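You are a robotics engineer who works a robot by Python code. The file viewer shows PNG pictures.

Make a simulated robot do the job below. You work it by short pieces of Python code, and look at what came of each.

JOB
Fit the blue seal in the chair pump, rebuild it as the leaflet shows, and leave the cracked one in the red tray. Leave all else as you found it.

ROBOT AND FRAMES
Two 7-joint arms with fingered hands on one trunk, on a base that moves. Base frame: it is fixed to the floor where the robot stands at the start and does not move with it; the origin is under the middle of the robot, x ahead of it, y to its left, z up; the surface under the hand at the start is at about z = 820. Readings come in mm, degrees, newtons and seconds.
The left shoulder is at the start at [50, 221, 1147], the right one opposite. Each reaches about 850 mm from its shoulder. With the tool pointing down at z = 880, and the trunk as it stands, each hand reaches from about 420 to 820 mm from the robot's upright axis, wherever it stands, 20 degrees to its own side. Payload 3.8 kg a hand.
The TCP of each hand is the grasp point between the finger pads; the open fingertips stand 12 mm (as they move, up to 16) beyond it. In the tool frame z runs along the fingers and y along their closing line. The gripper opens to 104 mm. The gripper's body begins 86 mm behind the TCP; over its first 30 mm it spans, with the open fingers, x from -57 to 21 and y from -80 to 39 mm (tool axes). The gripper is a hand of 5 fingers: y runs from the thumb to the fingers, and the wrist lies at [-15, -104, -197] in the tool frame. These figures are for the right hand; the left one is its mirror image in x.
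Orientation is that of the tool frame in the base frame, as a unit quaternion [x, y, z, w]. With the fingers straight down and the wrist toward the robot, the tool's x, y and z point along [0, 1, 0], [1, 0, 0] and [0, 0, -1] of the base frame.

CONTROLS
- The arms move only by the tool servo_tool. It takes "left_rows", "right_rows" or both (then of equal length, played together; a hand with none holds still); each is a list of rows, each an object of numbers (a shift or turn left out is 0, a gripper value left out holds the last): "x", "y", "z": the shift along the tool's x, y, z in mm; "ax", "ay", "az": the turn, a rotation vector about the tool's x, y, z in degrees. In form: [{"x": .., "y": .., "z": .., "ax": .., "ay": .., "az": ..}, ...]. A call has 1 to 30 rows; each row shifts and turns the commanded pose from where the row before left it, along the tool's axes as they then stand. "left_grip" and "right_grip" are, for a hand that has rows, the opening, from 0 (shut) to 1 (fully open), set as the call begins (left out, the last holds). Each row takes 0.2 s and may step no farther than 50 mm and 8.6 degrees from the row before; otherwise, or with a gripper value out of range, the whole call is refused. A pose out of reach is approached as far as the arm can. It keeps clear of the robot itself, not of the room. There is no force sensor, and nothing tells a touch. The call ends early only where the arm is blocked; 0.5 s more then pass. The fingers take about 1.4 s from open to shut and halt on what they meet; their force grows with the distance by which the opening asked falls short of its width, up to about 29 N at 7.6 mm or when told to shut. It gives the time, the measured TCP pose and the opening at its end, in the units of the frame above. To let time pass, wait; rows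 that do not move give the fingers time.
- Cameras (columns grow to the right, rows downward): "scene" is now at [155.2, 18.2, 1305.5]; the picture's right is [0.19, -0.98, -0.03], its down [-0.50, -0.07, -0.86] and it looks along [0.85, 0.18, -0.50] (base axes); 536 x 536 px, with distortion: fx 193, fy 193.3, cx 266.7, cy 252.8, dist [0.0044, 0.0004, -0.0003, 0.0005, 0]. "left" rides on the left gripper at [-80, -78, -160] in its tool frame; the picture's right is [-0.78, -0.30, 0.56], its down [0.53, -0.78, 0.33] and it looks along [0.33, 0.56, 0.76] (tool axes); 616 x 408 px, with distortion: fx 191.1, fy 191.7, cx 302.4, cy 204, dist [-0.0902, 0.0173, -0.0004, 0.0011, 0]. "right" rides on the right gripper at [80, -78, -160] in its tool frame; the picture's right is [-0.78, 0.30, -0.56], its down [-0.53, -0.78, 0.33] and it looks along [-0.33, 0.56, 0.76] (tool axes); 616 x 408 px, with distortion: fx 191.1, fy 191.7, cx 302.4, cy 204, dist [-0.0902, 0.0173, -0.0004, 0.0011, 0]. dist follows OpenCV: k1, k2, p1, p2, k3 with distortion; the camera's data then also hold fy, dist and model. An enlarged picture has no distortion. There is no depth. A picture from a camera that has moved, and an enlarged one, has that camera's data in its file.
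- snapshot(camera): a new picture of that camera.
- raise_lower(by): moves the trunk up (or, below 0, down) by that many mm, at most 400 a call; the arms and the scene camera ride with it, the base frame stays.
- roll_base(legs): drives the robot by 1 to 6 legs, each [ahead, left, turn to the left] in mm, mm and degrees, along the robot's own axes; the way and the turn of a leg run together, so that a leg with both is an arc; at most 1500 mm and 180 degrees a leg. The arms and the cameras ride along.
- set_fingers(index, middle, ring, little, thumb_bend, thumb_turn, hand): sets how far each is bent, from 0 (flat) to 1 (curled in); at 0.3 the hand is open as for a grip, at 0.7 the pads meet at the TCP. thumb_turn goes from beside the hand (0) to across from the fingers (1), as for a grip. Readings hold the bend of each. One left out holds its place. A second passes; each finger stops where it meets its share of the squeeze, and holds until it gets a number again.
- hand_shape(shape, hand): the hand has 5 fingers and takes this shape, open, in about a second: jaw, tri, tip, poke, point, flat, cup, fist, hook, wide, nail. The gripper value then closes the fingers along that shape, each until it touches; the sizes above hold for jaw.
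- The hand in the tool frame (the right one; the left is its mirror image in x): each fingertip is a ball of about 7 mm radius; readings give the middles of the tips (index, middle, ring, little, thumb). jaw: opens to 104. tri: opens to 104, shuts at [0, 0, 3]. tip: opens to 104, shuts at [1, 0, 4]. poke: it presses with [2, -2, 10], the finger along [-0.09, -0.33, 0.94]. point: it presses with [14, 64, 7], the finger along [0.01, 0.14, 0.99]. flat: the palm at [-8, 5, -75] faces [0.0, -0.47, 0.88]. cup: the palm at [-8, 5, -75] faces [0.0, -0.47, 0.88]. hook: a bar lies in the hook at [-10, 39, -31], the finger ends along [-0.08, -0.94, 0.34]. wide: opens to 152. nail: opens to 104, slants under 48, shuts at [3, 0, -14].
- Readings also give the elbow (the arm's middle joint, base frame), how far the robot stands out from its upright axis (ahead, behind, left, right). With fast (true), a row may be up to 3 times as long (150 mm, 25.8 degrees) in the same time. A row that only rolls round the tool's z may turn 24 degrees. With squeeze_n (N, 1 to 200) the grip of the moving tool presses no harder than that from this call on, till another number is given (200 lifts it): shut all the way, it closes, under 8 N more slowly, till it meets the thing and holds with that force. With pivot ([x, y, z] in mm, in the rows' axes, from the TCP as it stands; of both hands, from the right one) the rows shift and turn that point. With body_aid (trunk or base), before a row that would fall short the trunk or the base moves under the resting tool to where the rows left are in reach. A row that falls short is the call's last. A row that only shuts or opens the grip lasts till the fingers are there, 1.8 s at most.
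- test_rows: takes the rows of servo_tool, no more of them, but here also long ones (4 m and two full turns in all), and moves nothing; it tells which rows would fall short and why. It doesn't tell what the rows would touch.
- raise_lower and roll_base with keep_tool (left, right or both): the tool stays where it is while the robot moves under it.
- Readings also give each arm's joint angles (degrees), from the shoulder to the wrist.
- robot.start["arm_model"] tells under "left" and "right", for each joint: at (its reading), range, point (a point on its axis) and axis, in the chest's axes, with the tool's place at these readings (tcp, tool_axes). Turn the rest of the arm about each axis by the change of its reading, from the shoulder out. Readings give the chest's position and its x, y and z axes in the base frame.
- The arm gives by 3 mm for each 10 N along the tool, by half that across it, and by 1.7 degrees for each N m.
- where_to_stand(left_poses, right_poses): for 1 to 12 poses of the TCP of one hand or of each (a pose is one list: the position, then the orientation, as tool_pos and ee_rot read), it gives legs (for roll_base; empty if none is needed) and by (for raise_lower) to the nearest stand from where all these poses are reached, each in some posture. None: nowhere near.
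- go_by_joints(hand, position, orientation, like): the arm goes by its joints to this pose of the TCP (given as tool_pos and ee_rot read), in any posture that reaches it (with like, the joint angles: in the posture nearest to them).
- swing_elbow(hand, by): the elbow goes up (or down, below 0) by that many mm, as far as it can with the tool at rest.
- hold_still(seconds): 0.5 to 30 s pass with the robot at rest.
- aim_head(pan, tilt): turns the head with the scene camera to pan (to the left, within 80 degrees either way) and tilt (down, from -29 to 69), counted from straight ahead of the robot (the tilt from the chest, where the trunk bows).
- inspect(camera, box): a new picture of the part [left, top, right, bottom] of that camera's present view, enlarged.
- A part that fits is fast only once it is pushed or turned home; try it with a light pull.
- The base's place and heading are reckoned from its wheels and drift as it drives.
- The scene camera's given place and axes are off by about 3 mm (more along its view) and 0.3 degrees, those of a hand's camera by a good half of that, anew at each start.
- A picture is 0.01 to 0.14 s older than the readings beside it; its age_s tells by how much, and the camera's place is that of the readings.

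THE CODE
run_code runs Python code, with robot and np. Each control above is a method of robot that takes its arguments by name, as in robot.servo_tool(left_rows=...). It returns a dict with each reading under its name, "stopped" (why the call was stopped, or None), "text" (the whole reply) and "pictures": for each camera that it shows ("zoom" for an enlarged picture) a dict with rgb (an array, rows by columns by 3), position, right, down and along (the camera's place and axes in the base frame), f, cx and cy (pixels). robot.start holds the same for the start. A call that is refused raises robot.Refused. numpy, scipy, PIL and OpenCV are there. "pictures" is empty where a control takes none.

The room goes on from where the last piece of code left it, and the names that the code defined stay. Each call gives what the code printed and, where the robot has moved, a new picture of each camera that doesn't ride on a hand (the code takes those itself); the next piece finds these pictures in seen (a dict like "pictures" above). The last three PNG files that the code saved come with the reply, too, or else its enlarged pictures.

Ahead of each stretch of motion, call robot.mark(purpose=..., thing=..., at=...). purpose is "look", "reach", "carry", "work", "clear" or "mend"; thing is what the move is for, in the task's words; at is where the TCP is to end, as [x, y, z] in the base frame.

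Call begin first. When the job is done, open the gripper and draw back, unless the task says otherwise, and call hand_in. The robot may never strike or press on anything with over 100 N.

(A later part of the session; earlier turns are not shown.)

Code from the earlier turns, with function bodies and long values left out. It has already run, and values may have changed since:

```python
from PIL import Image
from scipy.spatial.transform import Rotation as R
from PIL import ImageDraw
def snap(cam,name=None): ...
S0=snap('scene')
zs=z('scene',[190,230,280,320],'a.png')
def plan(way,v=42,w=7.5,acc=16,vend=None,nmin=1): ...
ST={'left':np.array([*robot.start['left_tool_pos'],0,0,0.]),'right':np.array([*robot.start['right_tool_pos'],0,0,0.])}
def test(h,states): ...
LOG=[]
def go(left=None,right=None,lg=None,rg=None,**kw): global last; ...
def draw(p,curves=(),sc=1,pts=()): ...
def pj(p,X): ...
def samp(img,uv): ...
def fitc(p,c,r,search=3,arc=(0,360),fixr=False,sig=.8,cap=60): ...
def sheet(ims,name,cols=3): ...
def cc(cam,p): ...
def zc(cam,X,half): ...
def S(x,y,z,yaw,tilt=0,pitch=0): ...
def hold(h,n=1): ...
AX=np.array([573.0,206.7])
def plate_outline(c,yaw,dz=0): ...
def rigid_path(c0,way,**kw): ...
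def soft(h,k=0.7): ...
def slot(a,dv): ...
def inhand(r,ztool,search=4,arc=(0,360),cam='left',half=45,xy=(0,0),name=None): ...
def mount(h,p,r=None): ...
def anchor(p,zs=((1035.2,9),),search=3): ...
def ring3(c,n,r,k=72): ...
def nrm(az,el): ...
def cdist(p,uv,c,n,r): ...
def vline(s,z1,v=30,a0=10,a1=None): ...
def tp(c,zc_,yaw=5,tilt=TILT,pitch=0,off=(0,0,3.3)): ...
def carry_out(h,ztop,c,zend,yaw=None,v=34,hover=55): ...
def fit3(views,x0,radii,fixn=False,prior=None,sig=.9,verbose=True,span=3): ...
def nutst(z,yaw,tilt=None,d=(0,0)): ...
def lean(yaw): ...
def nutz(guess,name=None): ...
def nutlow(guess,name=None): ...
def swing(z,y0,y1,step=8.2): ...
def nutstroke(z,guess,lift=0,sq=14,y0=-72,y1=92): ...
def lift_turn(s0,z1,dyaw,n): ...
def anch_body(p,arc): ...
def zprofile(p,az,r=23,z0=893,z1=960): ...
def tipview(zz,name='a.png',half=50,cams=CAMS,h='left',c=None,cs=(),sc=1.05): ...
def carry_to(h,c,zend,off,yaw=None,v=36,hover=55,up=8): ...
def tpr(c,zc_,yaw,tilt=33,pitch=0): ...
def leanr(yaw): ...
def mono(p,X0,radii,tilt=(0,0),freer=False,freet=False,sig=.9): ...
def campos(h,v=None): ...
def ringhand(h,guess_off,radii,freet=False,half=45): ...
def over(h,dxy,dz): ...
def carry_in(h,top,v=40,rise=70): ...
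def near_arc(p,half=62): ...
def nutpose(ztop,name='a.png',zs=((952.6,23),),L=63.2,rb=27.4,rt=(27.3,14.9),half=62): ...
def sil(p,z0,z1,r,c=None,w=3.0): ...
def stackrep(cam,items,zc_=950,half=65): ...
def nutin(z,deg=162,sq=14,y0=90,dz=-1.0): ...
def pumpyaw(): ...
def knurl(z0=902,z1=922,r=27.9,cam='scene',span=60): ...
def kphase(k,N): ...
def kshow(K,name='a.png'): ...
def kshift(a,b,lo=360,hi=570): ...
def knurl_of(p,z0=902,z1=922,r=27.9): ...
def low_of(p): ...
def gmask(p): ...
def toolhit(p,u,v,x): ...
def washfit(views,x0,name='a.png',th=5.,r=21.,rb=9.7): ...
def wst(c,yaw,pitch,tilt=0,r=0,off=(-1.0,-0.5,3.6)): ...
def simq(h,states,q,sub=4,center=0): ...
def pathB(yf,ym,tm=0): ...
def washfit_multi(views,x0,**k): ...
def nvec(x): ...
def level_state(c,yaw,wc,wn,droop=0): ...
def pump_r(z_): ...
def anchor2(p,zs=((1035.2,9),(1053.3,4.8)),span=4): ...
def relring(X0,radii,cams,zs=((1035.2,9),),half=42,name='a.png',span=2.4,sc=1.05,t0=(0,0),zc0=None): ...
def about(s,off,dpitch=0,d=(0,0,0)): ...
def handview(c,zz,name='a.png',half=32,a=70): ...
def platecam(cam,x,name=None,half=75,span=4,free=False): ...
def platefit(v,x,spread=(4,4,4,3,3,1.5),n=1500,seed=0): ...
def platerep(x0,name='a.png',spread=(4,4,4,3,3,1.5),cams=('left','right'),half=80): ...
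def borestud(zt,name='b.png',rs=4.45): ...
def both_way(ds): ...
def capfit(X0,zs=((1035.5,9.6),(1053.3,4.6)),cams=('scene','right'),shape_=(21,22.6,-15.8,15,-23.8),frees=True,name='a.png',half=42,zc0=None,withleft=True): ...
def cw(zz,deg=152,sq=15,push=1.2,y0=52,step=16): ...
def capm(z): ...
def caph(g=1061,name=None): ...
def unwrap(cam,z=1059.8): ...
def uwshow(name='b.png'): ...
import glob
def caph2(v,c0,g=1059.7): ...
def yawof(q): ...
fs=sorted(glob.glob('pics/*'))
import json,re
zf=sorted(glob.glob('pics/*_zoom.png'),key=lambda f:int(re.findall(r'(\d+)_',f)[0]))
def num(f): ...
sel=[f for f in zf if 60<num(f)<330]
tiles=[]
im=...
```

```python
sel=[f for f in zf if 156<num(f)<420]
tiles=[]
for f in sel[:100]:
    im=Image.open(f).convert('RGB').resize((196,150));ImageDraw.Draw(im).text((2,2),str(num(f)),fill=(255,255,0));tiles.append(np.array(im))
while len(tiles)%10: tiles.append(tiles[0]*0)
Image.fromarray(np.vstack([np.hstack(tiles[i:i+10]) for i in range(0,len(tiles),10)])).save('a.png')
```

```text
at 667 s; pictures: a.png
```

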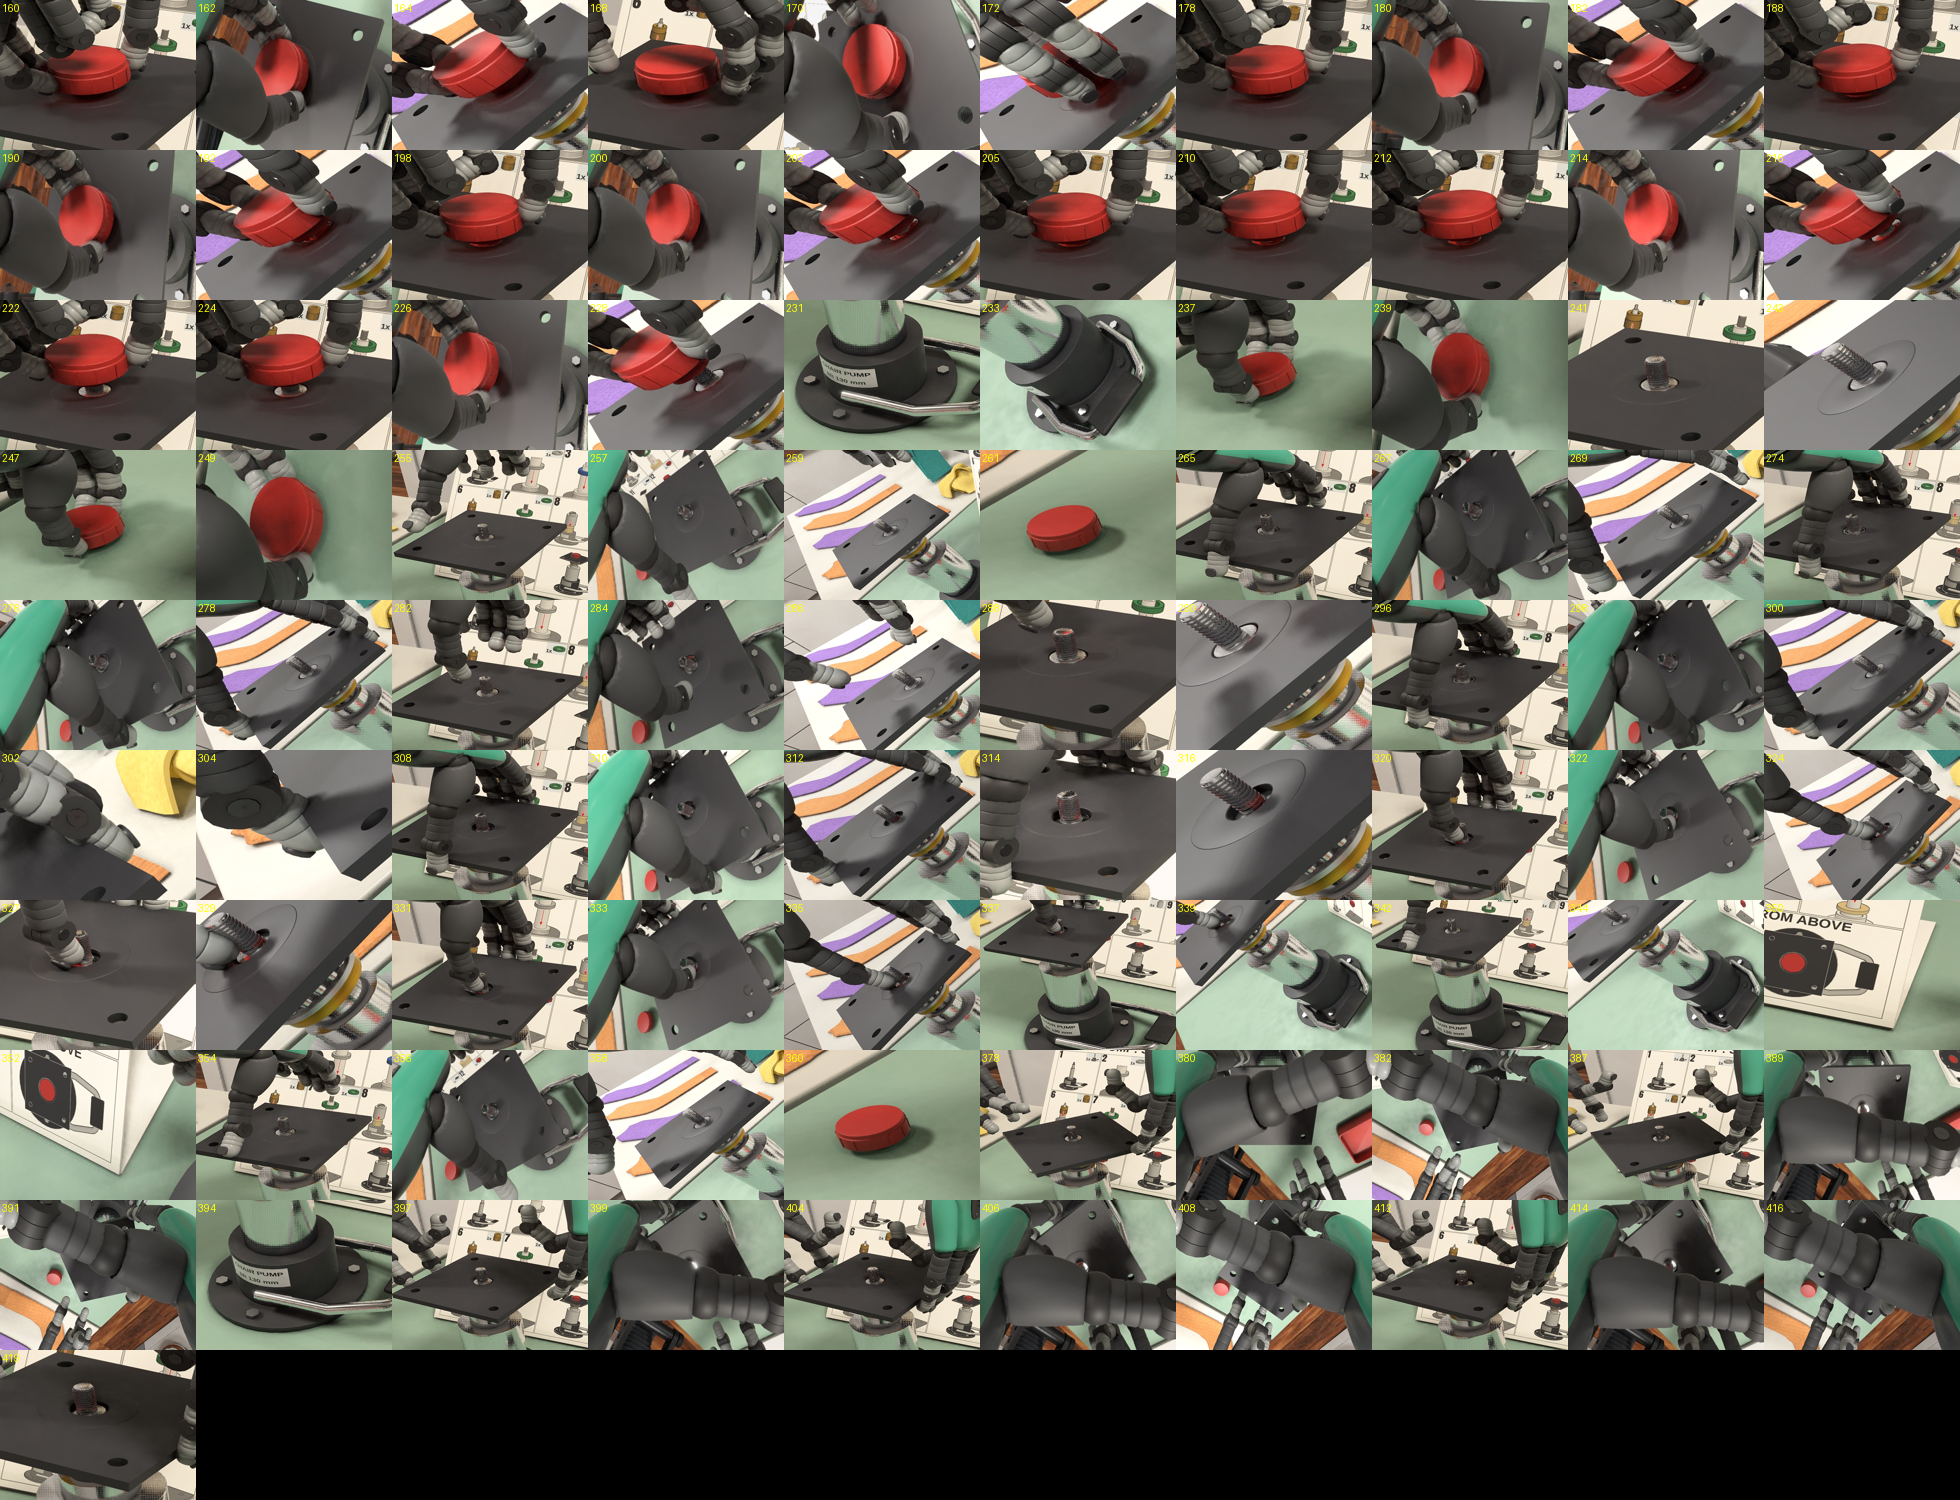

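```python
def loadp(n,cam):
    f=[f for f in zf if num(f)==n][0];d=json.load(open(f.replace('.png','.json')))
    p={k:(np.array(v_,float) if isinstance(v_,list) else v_) for k,v_ in d.items()};p['rgb']=np.array(Image.open(f).convert('RGB'));return cc(cam,p)
rec=[]
for f in zf:
    if 1876<=num(f)<=1915:
        d=json.load(open(f.replace('.png','.json')));rec.append((num(f),np.round(d['position']).tolist(),round(d['f'])))
print(rec)
def studh(v,c0):
    cb,rb,_=fitc(v,[*c0,1035.6],23.5,search=4,fixr=True)
    cs_,rs,_=fitc(v,[*cb[:2],1053.3],4.5,search=3,fixr=True)
    o_=v['position'];w=cs_-o_;t=((cb[:2]-o_[:2])@w[:2])/(w[:2]@w[:2]);X=o_+t*w
    print('stud top above plate %.2f'%(X[2]-1035.6),'lat',(X[:2]-cb[:2]).round(2))
    uv=pj(v,np.array([*cb[:2],1042]));k=v['f']/np.linalg.norm(cb-o_)
    im=Image.fromarray(v['rgb']).transform((600,500),Image.AFFINE,(k/12,0,uv[0]-300*k/12,0,k/12,uv[1]-250*k/12),Image.BICUBIC)
    return np.array(im)
A_=[studh(loadp(241,'scene'),[575,205.2]),studh(loadp(243,'right'),[575,205.2]),studh(loadp(290,'right'),[575,205.2])]
Image.fromarray(np.hstack(A_)).save('a.png')
```

```text
[(1880, [583.0, 94.0, 1242.0], 915), (1882, [156.0, 18.0, 1303.0], 2934), (1884, [513.0, -165.0, 1179.0], 1195), (1886, [583.0, 94.0, 1242.0], 908), (1890, [156.0, 18.0, 1303.0], 2934), (1892, [513.0, -165.0, 1179.0], 1440), (1894, [583.0, 94.0, 1242.0], 814), (1898, [156.0, 18.0, 1303.0], 2934), (1900, [512.0, -166.0, 1179.0], 1442), (1902, [572.0, 99.0, 1239.0], 791), (1906, [155.0, 18.0, 1306.0], 2934), (1908, [512.0, -166.0, 1179.0], 1474), (1910, [573.0, 101.0, 1222.0], 738), (1915, [157.0, 18.0, 1304.0], 2934)]
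stud top above plate 18.34 lat [ 0.2 -0.6]
stud top above plate 17.88 lat [ 0.2 -0. ]
stud top above plate 18.17 lat [ 0.1 -0. ]
at 667 s; pictures: a.png
```

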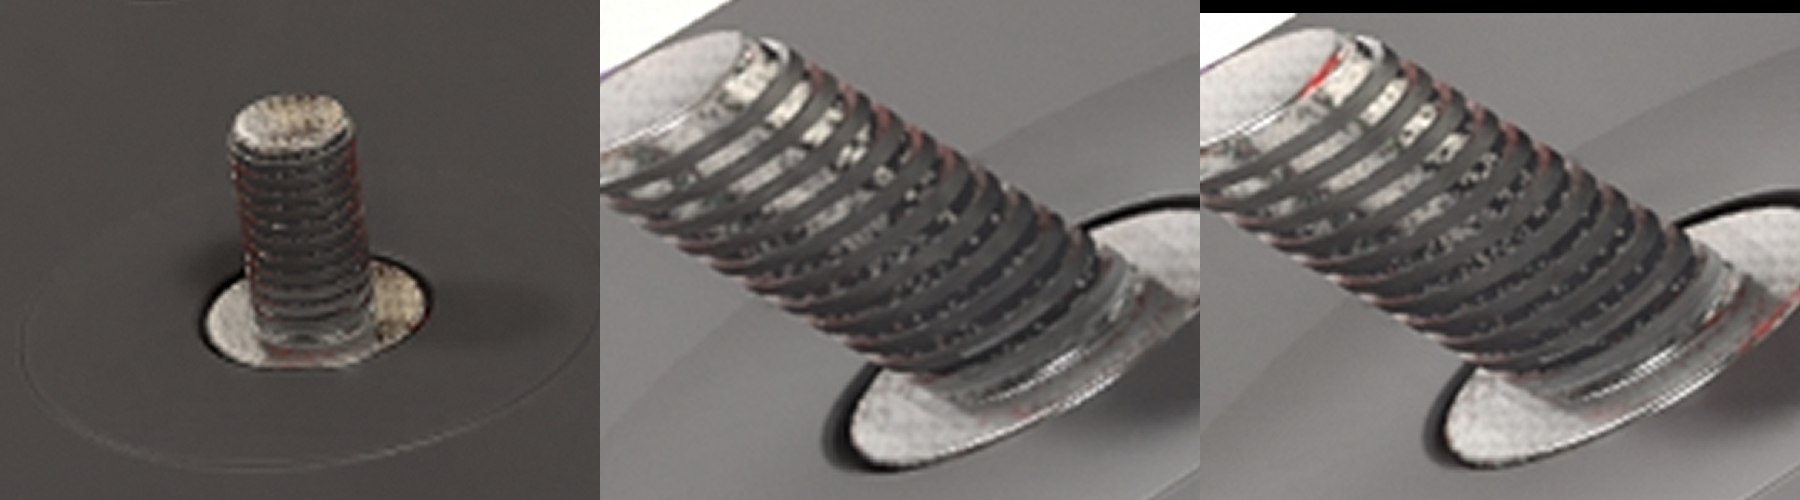

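```python
def studh(v,c0):
    cb,rb,_=fitc(v,[*c0,1035.6],23.5,search=4,fixr=True)
    cs_,rs,_=fitc(v,[*cb[:2],1053.3],4.5,search=3,fixr=True)
    o_=v['position'];w=cs_-o_;t=((cb[:2]-o_[:2])@w[:2])/(w[:2]@w[:2]);X=o_+t*w
    print('stud top above plate %.2f'%(X[2]-1035.6),'lat',(X[:2]-cb[:2]).round(2))
    # rectified view on a vertical plane through the axis
    w=cb-o_;w[2]=0;w/=np.linalg.norm(w);a=np.cross(w,[0,0,1.])
    us=np.arange(-16,16,.07);zs_=np.arange(24,-9,-.07)
    P=(cb[None,None]+us[None,:,None]*a+zs_[:,None,None]*np.array([0,0,1.])).reshape(-1,3)
    im=samp(v['rgb'].astype(float),pj(v,P)).reshape(len(zs_),len(us),3).clip(0,255).astype(np.uint8)
    for zz in (0,18): im[int((24-zz)/.07),::4]=(255,255,0)
    return im
A_=[studh(loadp(241,'scene'),[575,205.2]),studh(loadp(1890,'scene'),AX),studh(loadp(243,'right'),[575,205.2]),studh(loadp(1892,'right'),AX)]
Image.fromarray(np.hstack(A_)).save('a.png')
```

```text
stud top above plate 18.34 lat [ 0.2 -0.6]
stud top above plate 18.04 lat [ 0.5 -1.1]
stud top above plate 17.88 lat [ 0.2 -0. ]
stud top above plate 17.69 lat [ 0.6 -0.1]
at 667 s; pictures: a.png
```

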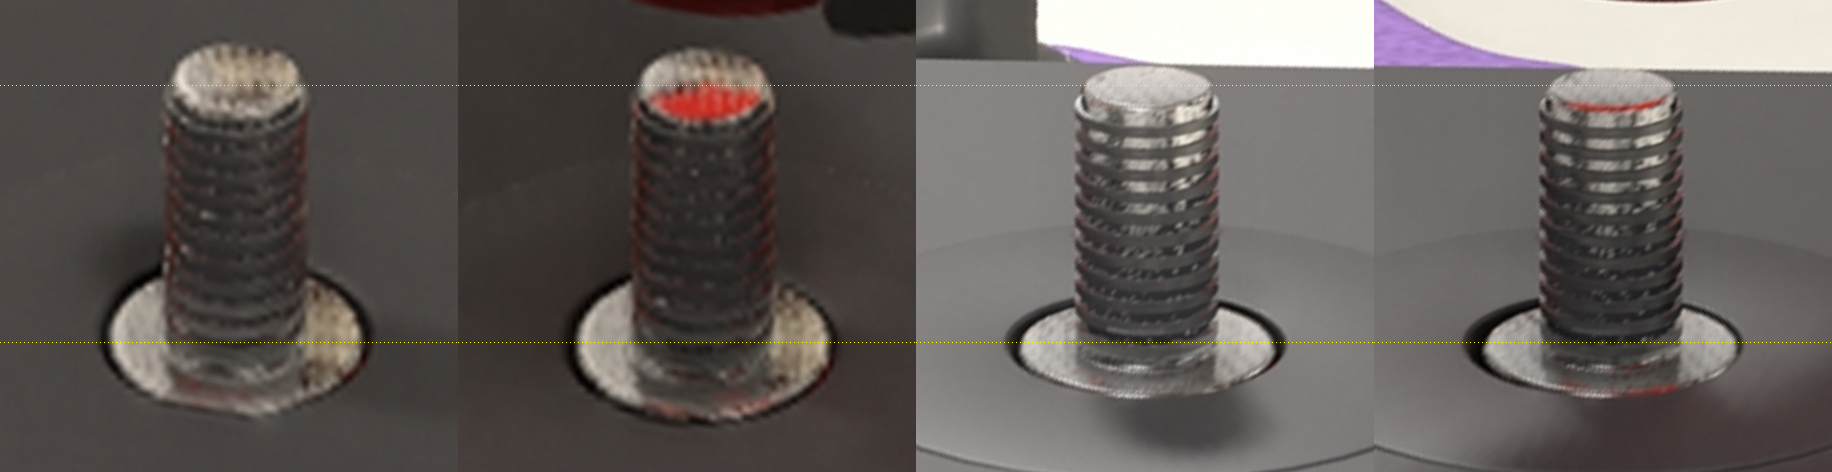

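```python
robot.mark(purpose='clear',thing='red cap',at=list(ST['left'][:3]))
go(left=hold('left'),lg=0.68)
print(pumpyaw())
vnow=zc('scene',[*AX,990],125);print(vnow['f'])
ims=[caph2(cc('scene',zs),np.array([575.,205.2])),caph2(vnow,np.array([574.,208.5])),caph2(zc('scene',[*AX,1042],75),np.array([574.,208.5]))]
sheet(ims,'a.png',3)
for n in (102,105,124): caph2(loadp(n,'scene'),np.array([575.,205.2]))
```

```text
left t 668.5 pos [ 572.1  205.6 1055.6] err [-0.6 -1.9  0.8] rot err [-0.2 -0.2  0.2] w 72.5 q [-51. 125.  67.  91. 117. -56. -17.] stopped None
[575.1 210.6 -14.   62.4]
1216.2
plate [ 574.4  204.9 1035.6    0.1    0.     0. ] cap top 1059.63 lateral 0.06 plate yaw -12.9
plate [ 573.9  210.1 1035.1    0.1    0.    -3.1] cap top 1059.84 lateral 0.27 plate yaw -16.0
plate [ 574.   210.1 1035.1    0.1    0.1   -3.1] cap top 1059.84 lateral 0.30 plate yaw -16.0
plate [ 574.4  205.  1035.6   -0.     0.     0. ] cap top 1059.59 lateral 0.02 plate yaw -12.9
plate [ 574.2  205.  1035.6    0.     0.1    0.1] cap top 1059.63 lateral 0.08 plate yaw -12.8
plate [ 574.4  205.2 1035.4   -0.     0.    -0.1] cap top 1059.60 lateral 0.22 plate yaw -13.0
at 669 s; pictures: scene, a.png
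```

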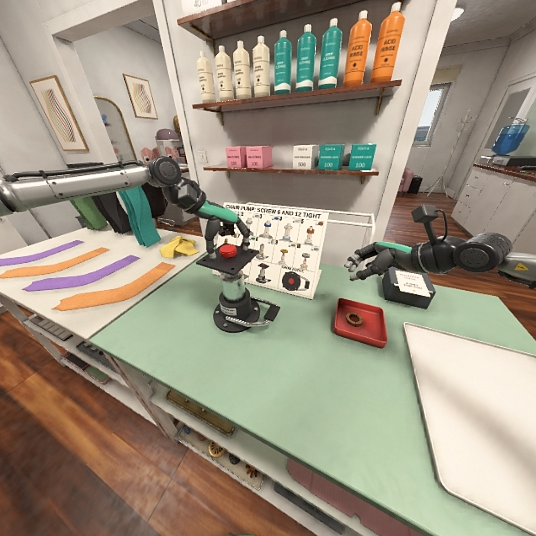

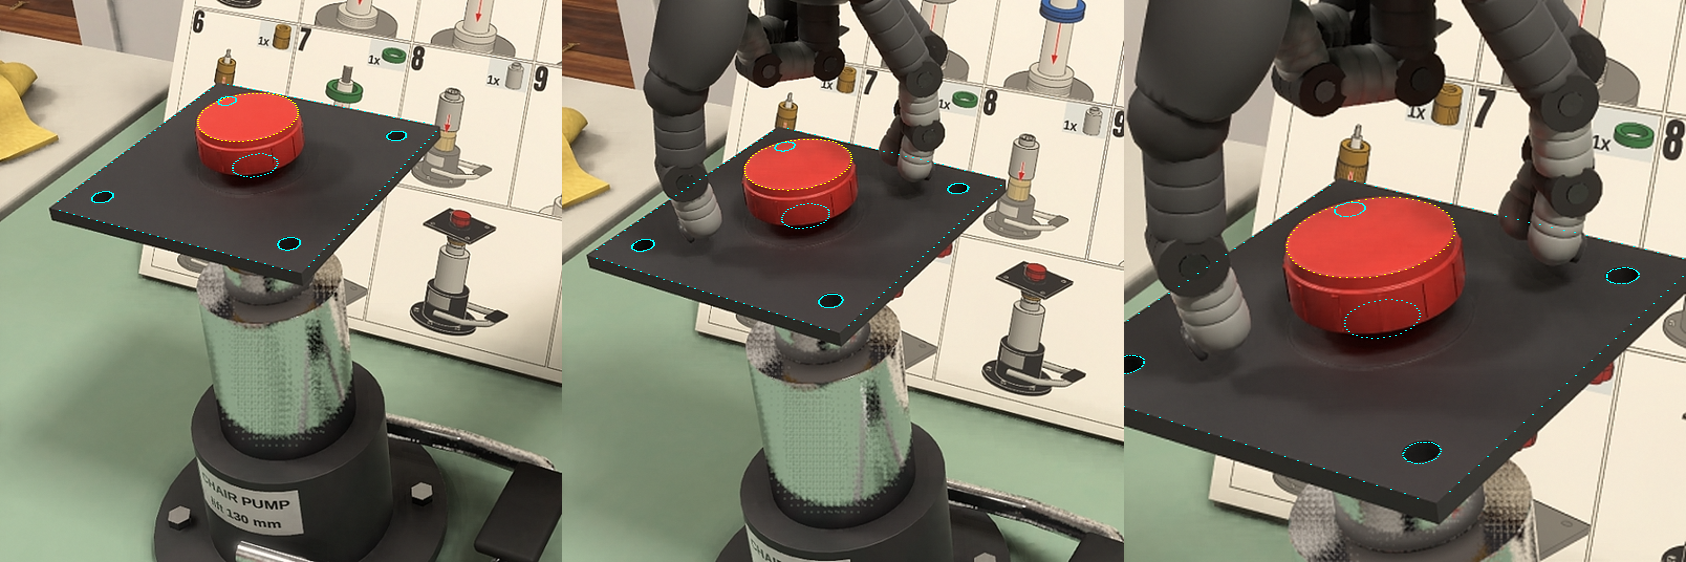

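```python
ims=[]
for n,ang,g in ((141,0,1059.7),(149,96,1060),(160,221,1060.5),(168,221,1060.5),(178,433,1061.3),(188,641,1062.2),(198,849,1063),(210,1057,1064)):
    print(n,ang,end=' ');ims.append(caph2(loadp(n,'scene'),np.array([575.,205.2]),g))
sheet(ims[:6],'a.png',3)
```

```text
141 0 plate [ 574.2  204.6 1035.6   -0.1    0.     0.1] cap top 1059.51 lateral 0.01 plate yaw -12.8
149 96 plate [ 574.2  204.6 1035.5   -0.     0.1    0.5] cap top 1059.89 lateral 0.05 plate yaw -12.4
160 221 plate [ 571.7  204.2 1037.2    0.7    0.2    1. ] cap top 1059.88 lateral 0.57 plate yaw -11.9
168 221 plate [ 574.2  205.2 1035.6   -0.2   -0.1    0.8] cap top 1060.47 lateral 0.22 plate yaw -12.1
178 433 plate [ 573.9  205.2 1035.6    0.1   -0.     0.9] cap top 1061.17 lateral 0.45 plate yaw -12.0
188 641 plate [ 574.3  204.7 1035.6    0.1    0.     0.7] cap top 1062.19 lateral 0.20 plate yaw -12.2
198 849 plate [ 574.   204.9 1035.7    0.     0.     0.6] cap top 1063.01 lateral 0.02 plate yaw -12.3
210 1057 plate [ 574.4  204.9 1035.6   -0.     0.     0.6] cap top 1063.90 lateral 0.02 plate yaw -12.3
at 669 s; pictures: a.png
```

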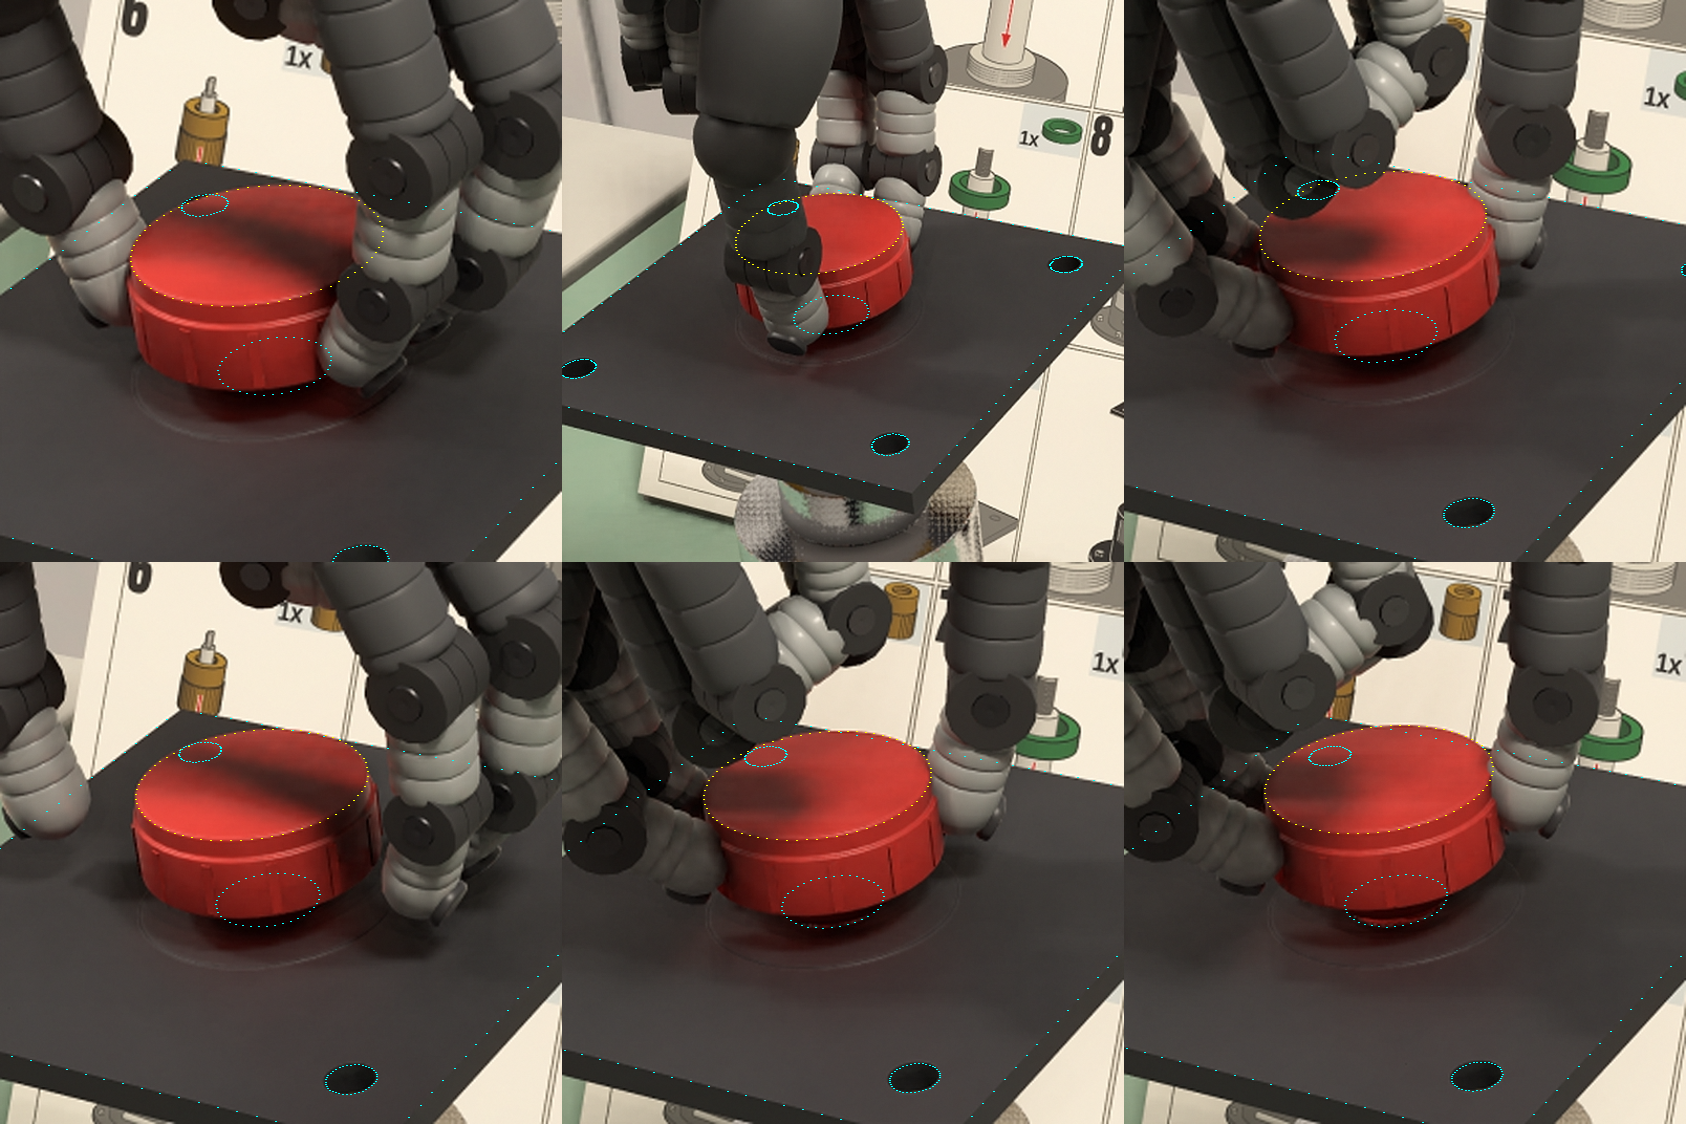

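```python
s0=ST['left'].copy()
end=S(500,390,1110,-25)
Ls=plan([s0,s0+[0,0,55,0,0,0],end],v=36,acc=11,vend=11)
print(test('left',Ls))
robot.mark(purpose='clear',thing='chair pump',at=list(end[:3]))
go(left=Ls,right=hold('right'),lg=1.0,rg=1.0)
ims=[draw(zc('scene',[*AX,940],150),[],1.15),draw(zc('right',[*AX,950],130),[],1.05),draw(zc('scene',[599,-150,825],90),[],1.15)]
sheet(ims,'a.png',3)
s_now=snap('scene')['rgb']
Image.fromarray(np.hstack([S0['rgb'],s_now])).resize((1900,950),Image.BICUBIC).save('b.png')
```

```text
every row is in reach
left t 670.9 pos [ 499.4  387.1 1108.7] err [-0.6 -2.9 -1.3] rot err [-0.1 -0.2  0.3] w 97.9 q [-32.  99.  61.  98. 105. -73.  -8.] stopped None
right t 670.9 pos [ 589.7 -110.6 1010.7] err [-0.3 -0.6  0.7] rot err [-0.  -0.3 -0. ] w 97.9 q [  98.   60.  -90.  102.  -90.   33. -122.] stopped None
at 673 s; pictures: scene, a.png, b.png
```

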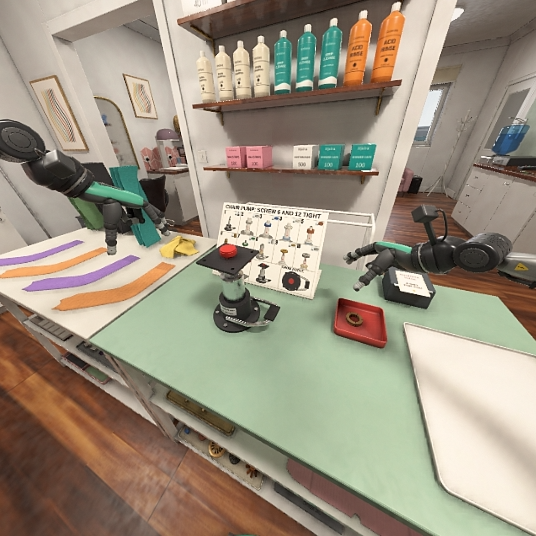

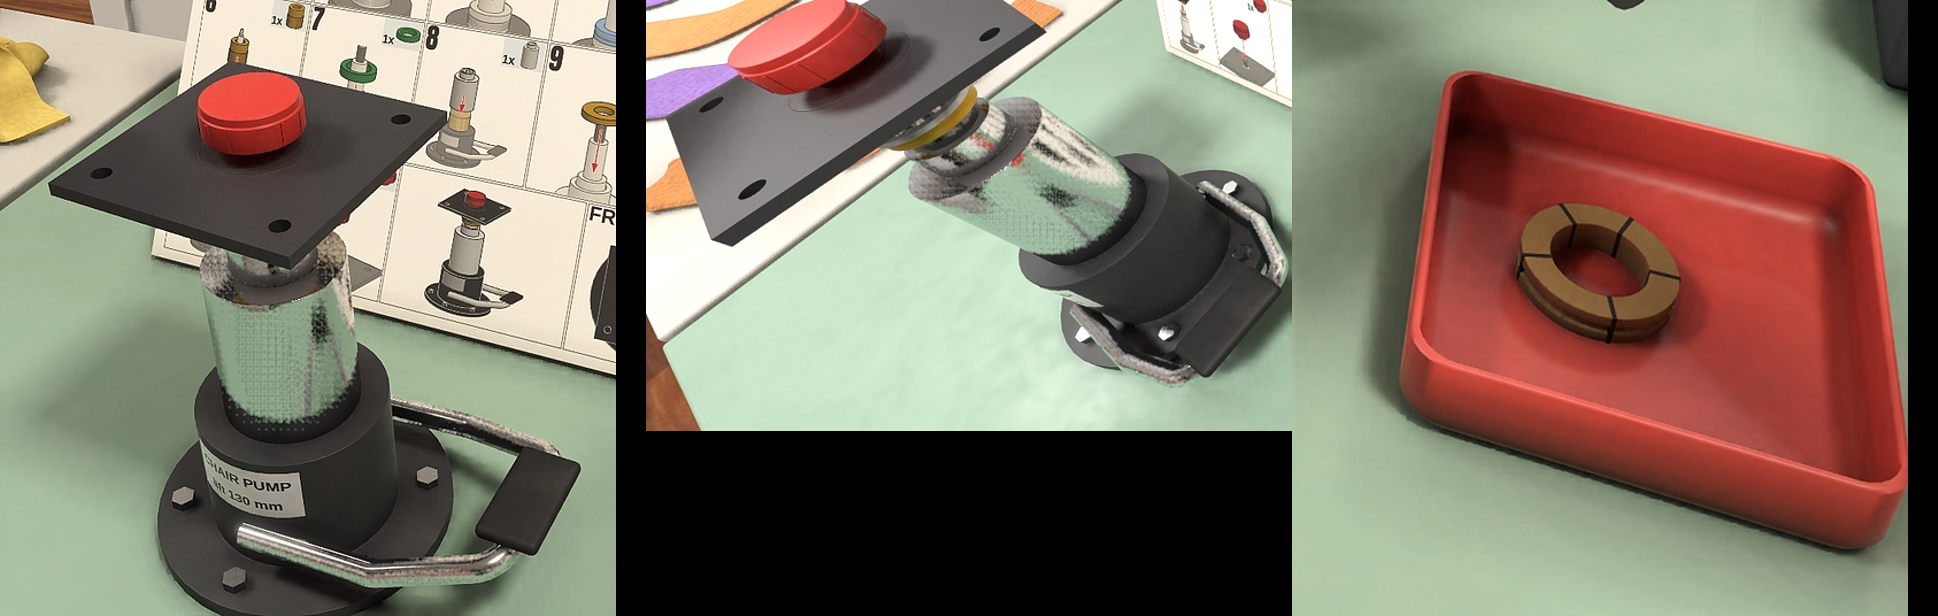

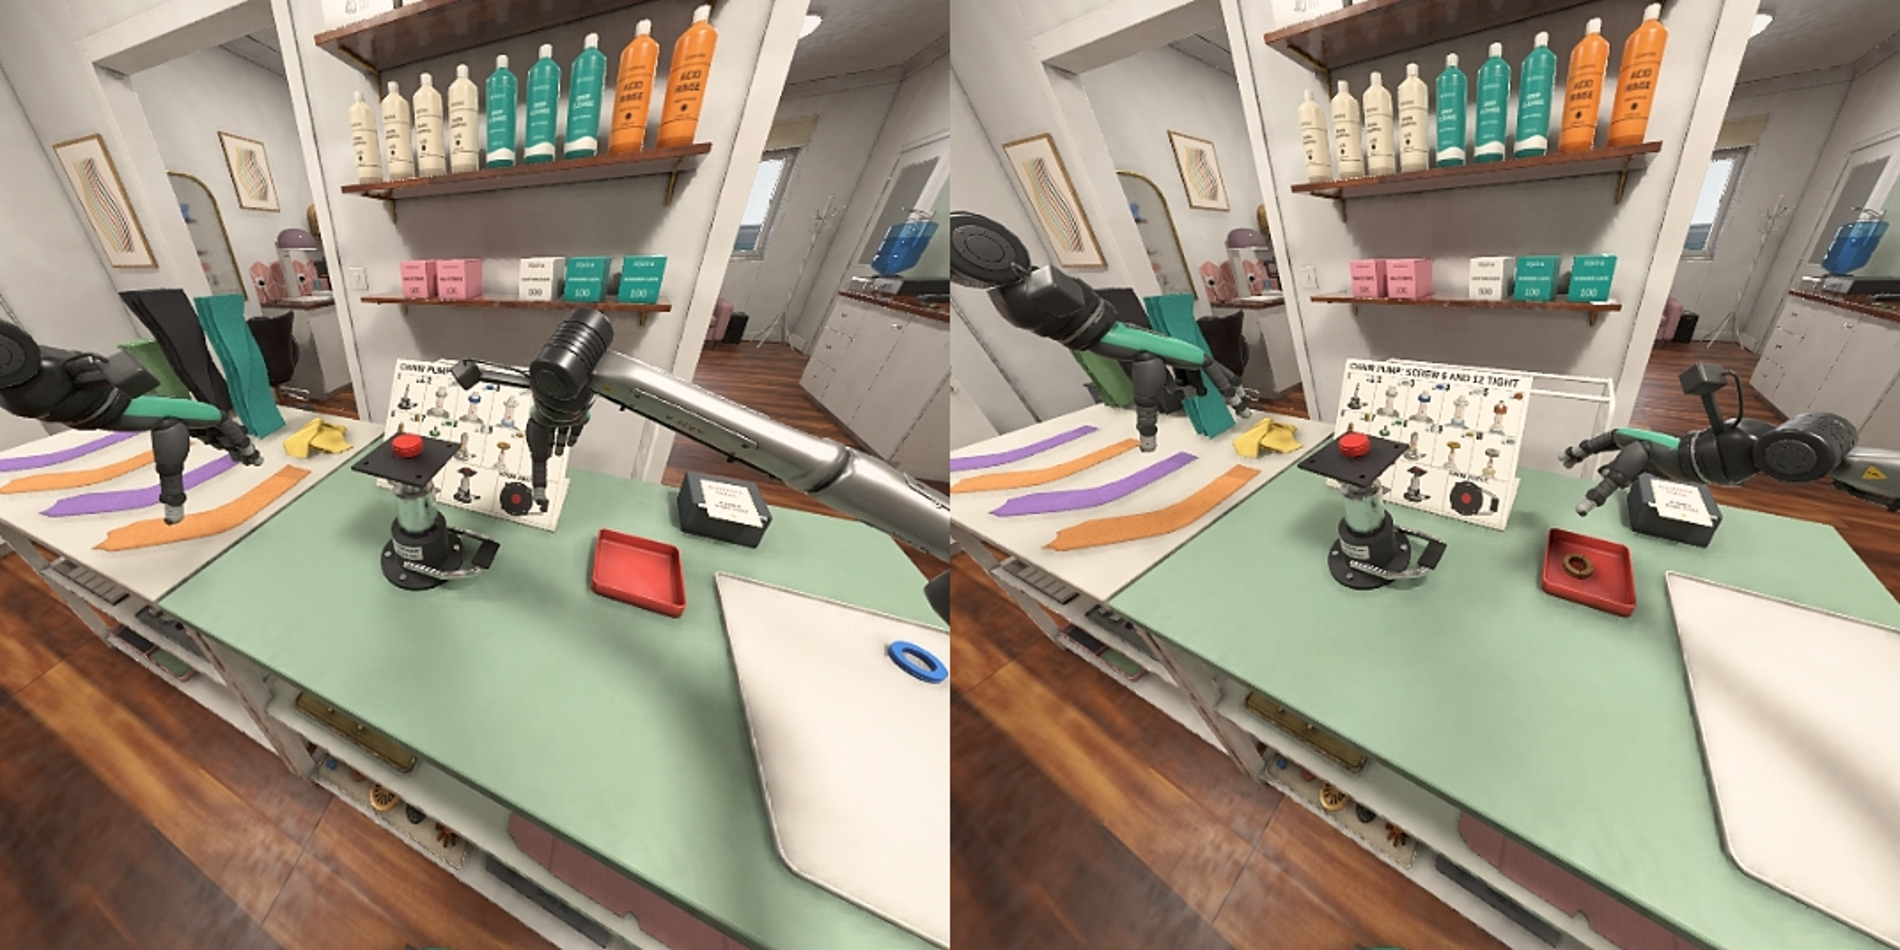

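Request:
hand_in()

```text
Handed in.
```

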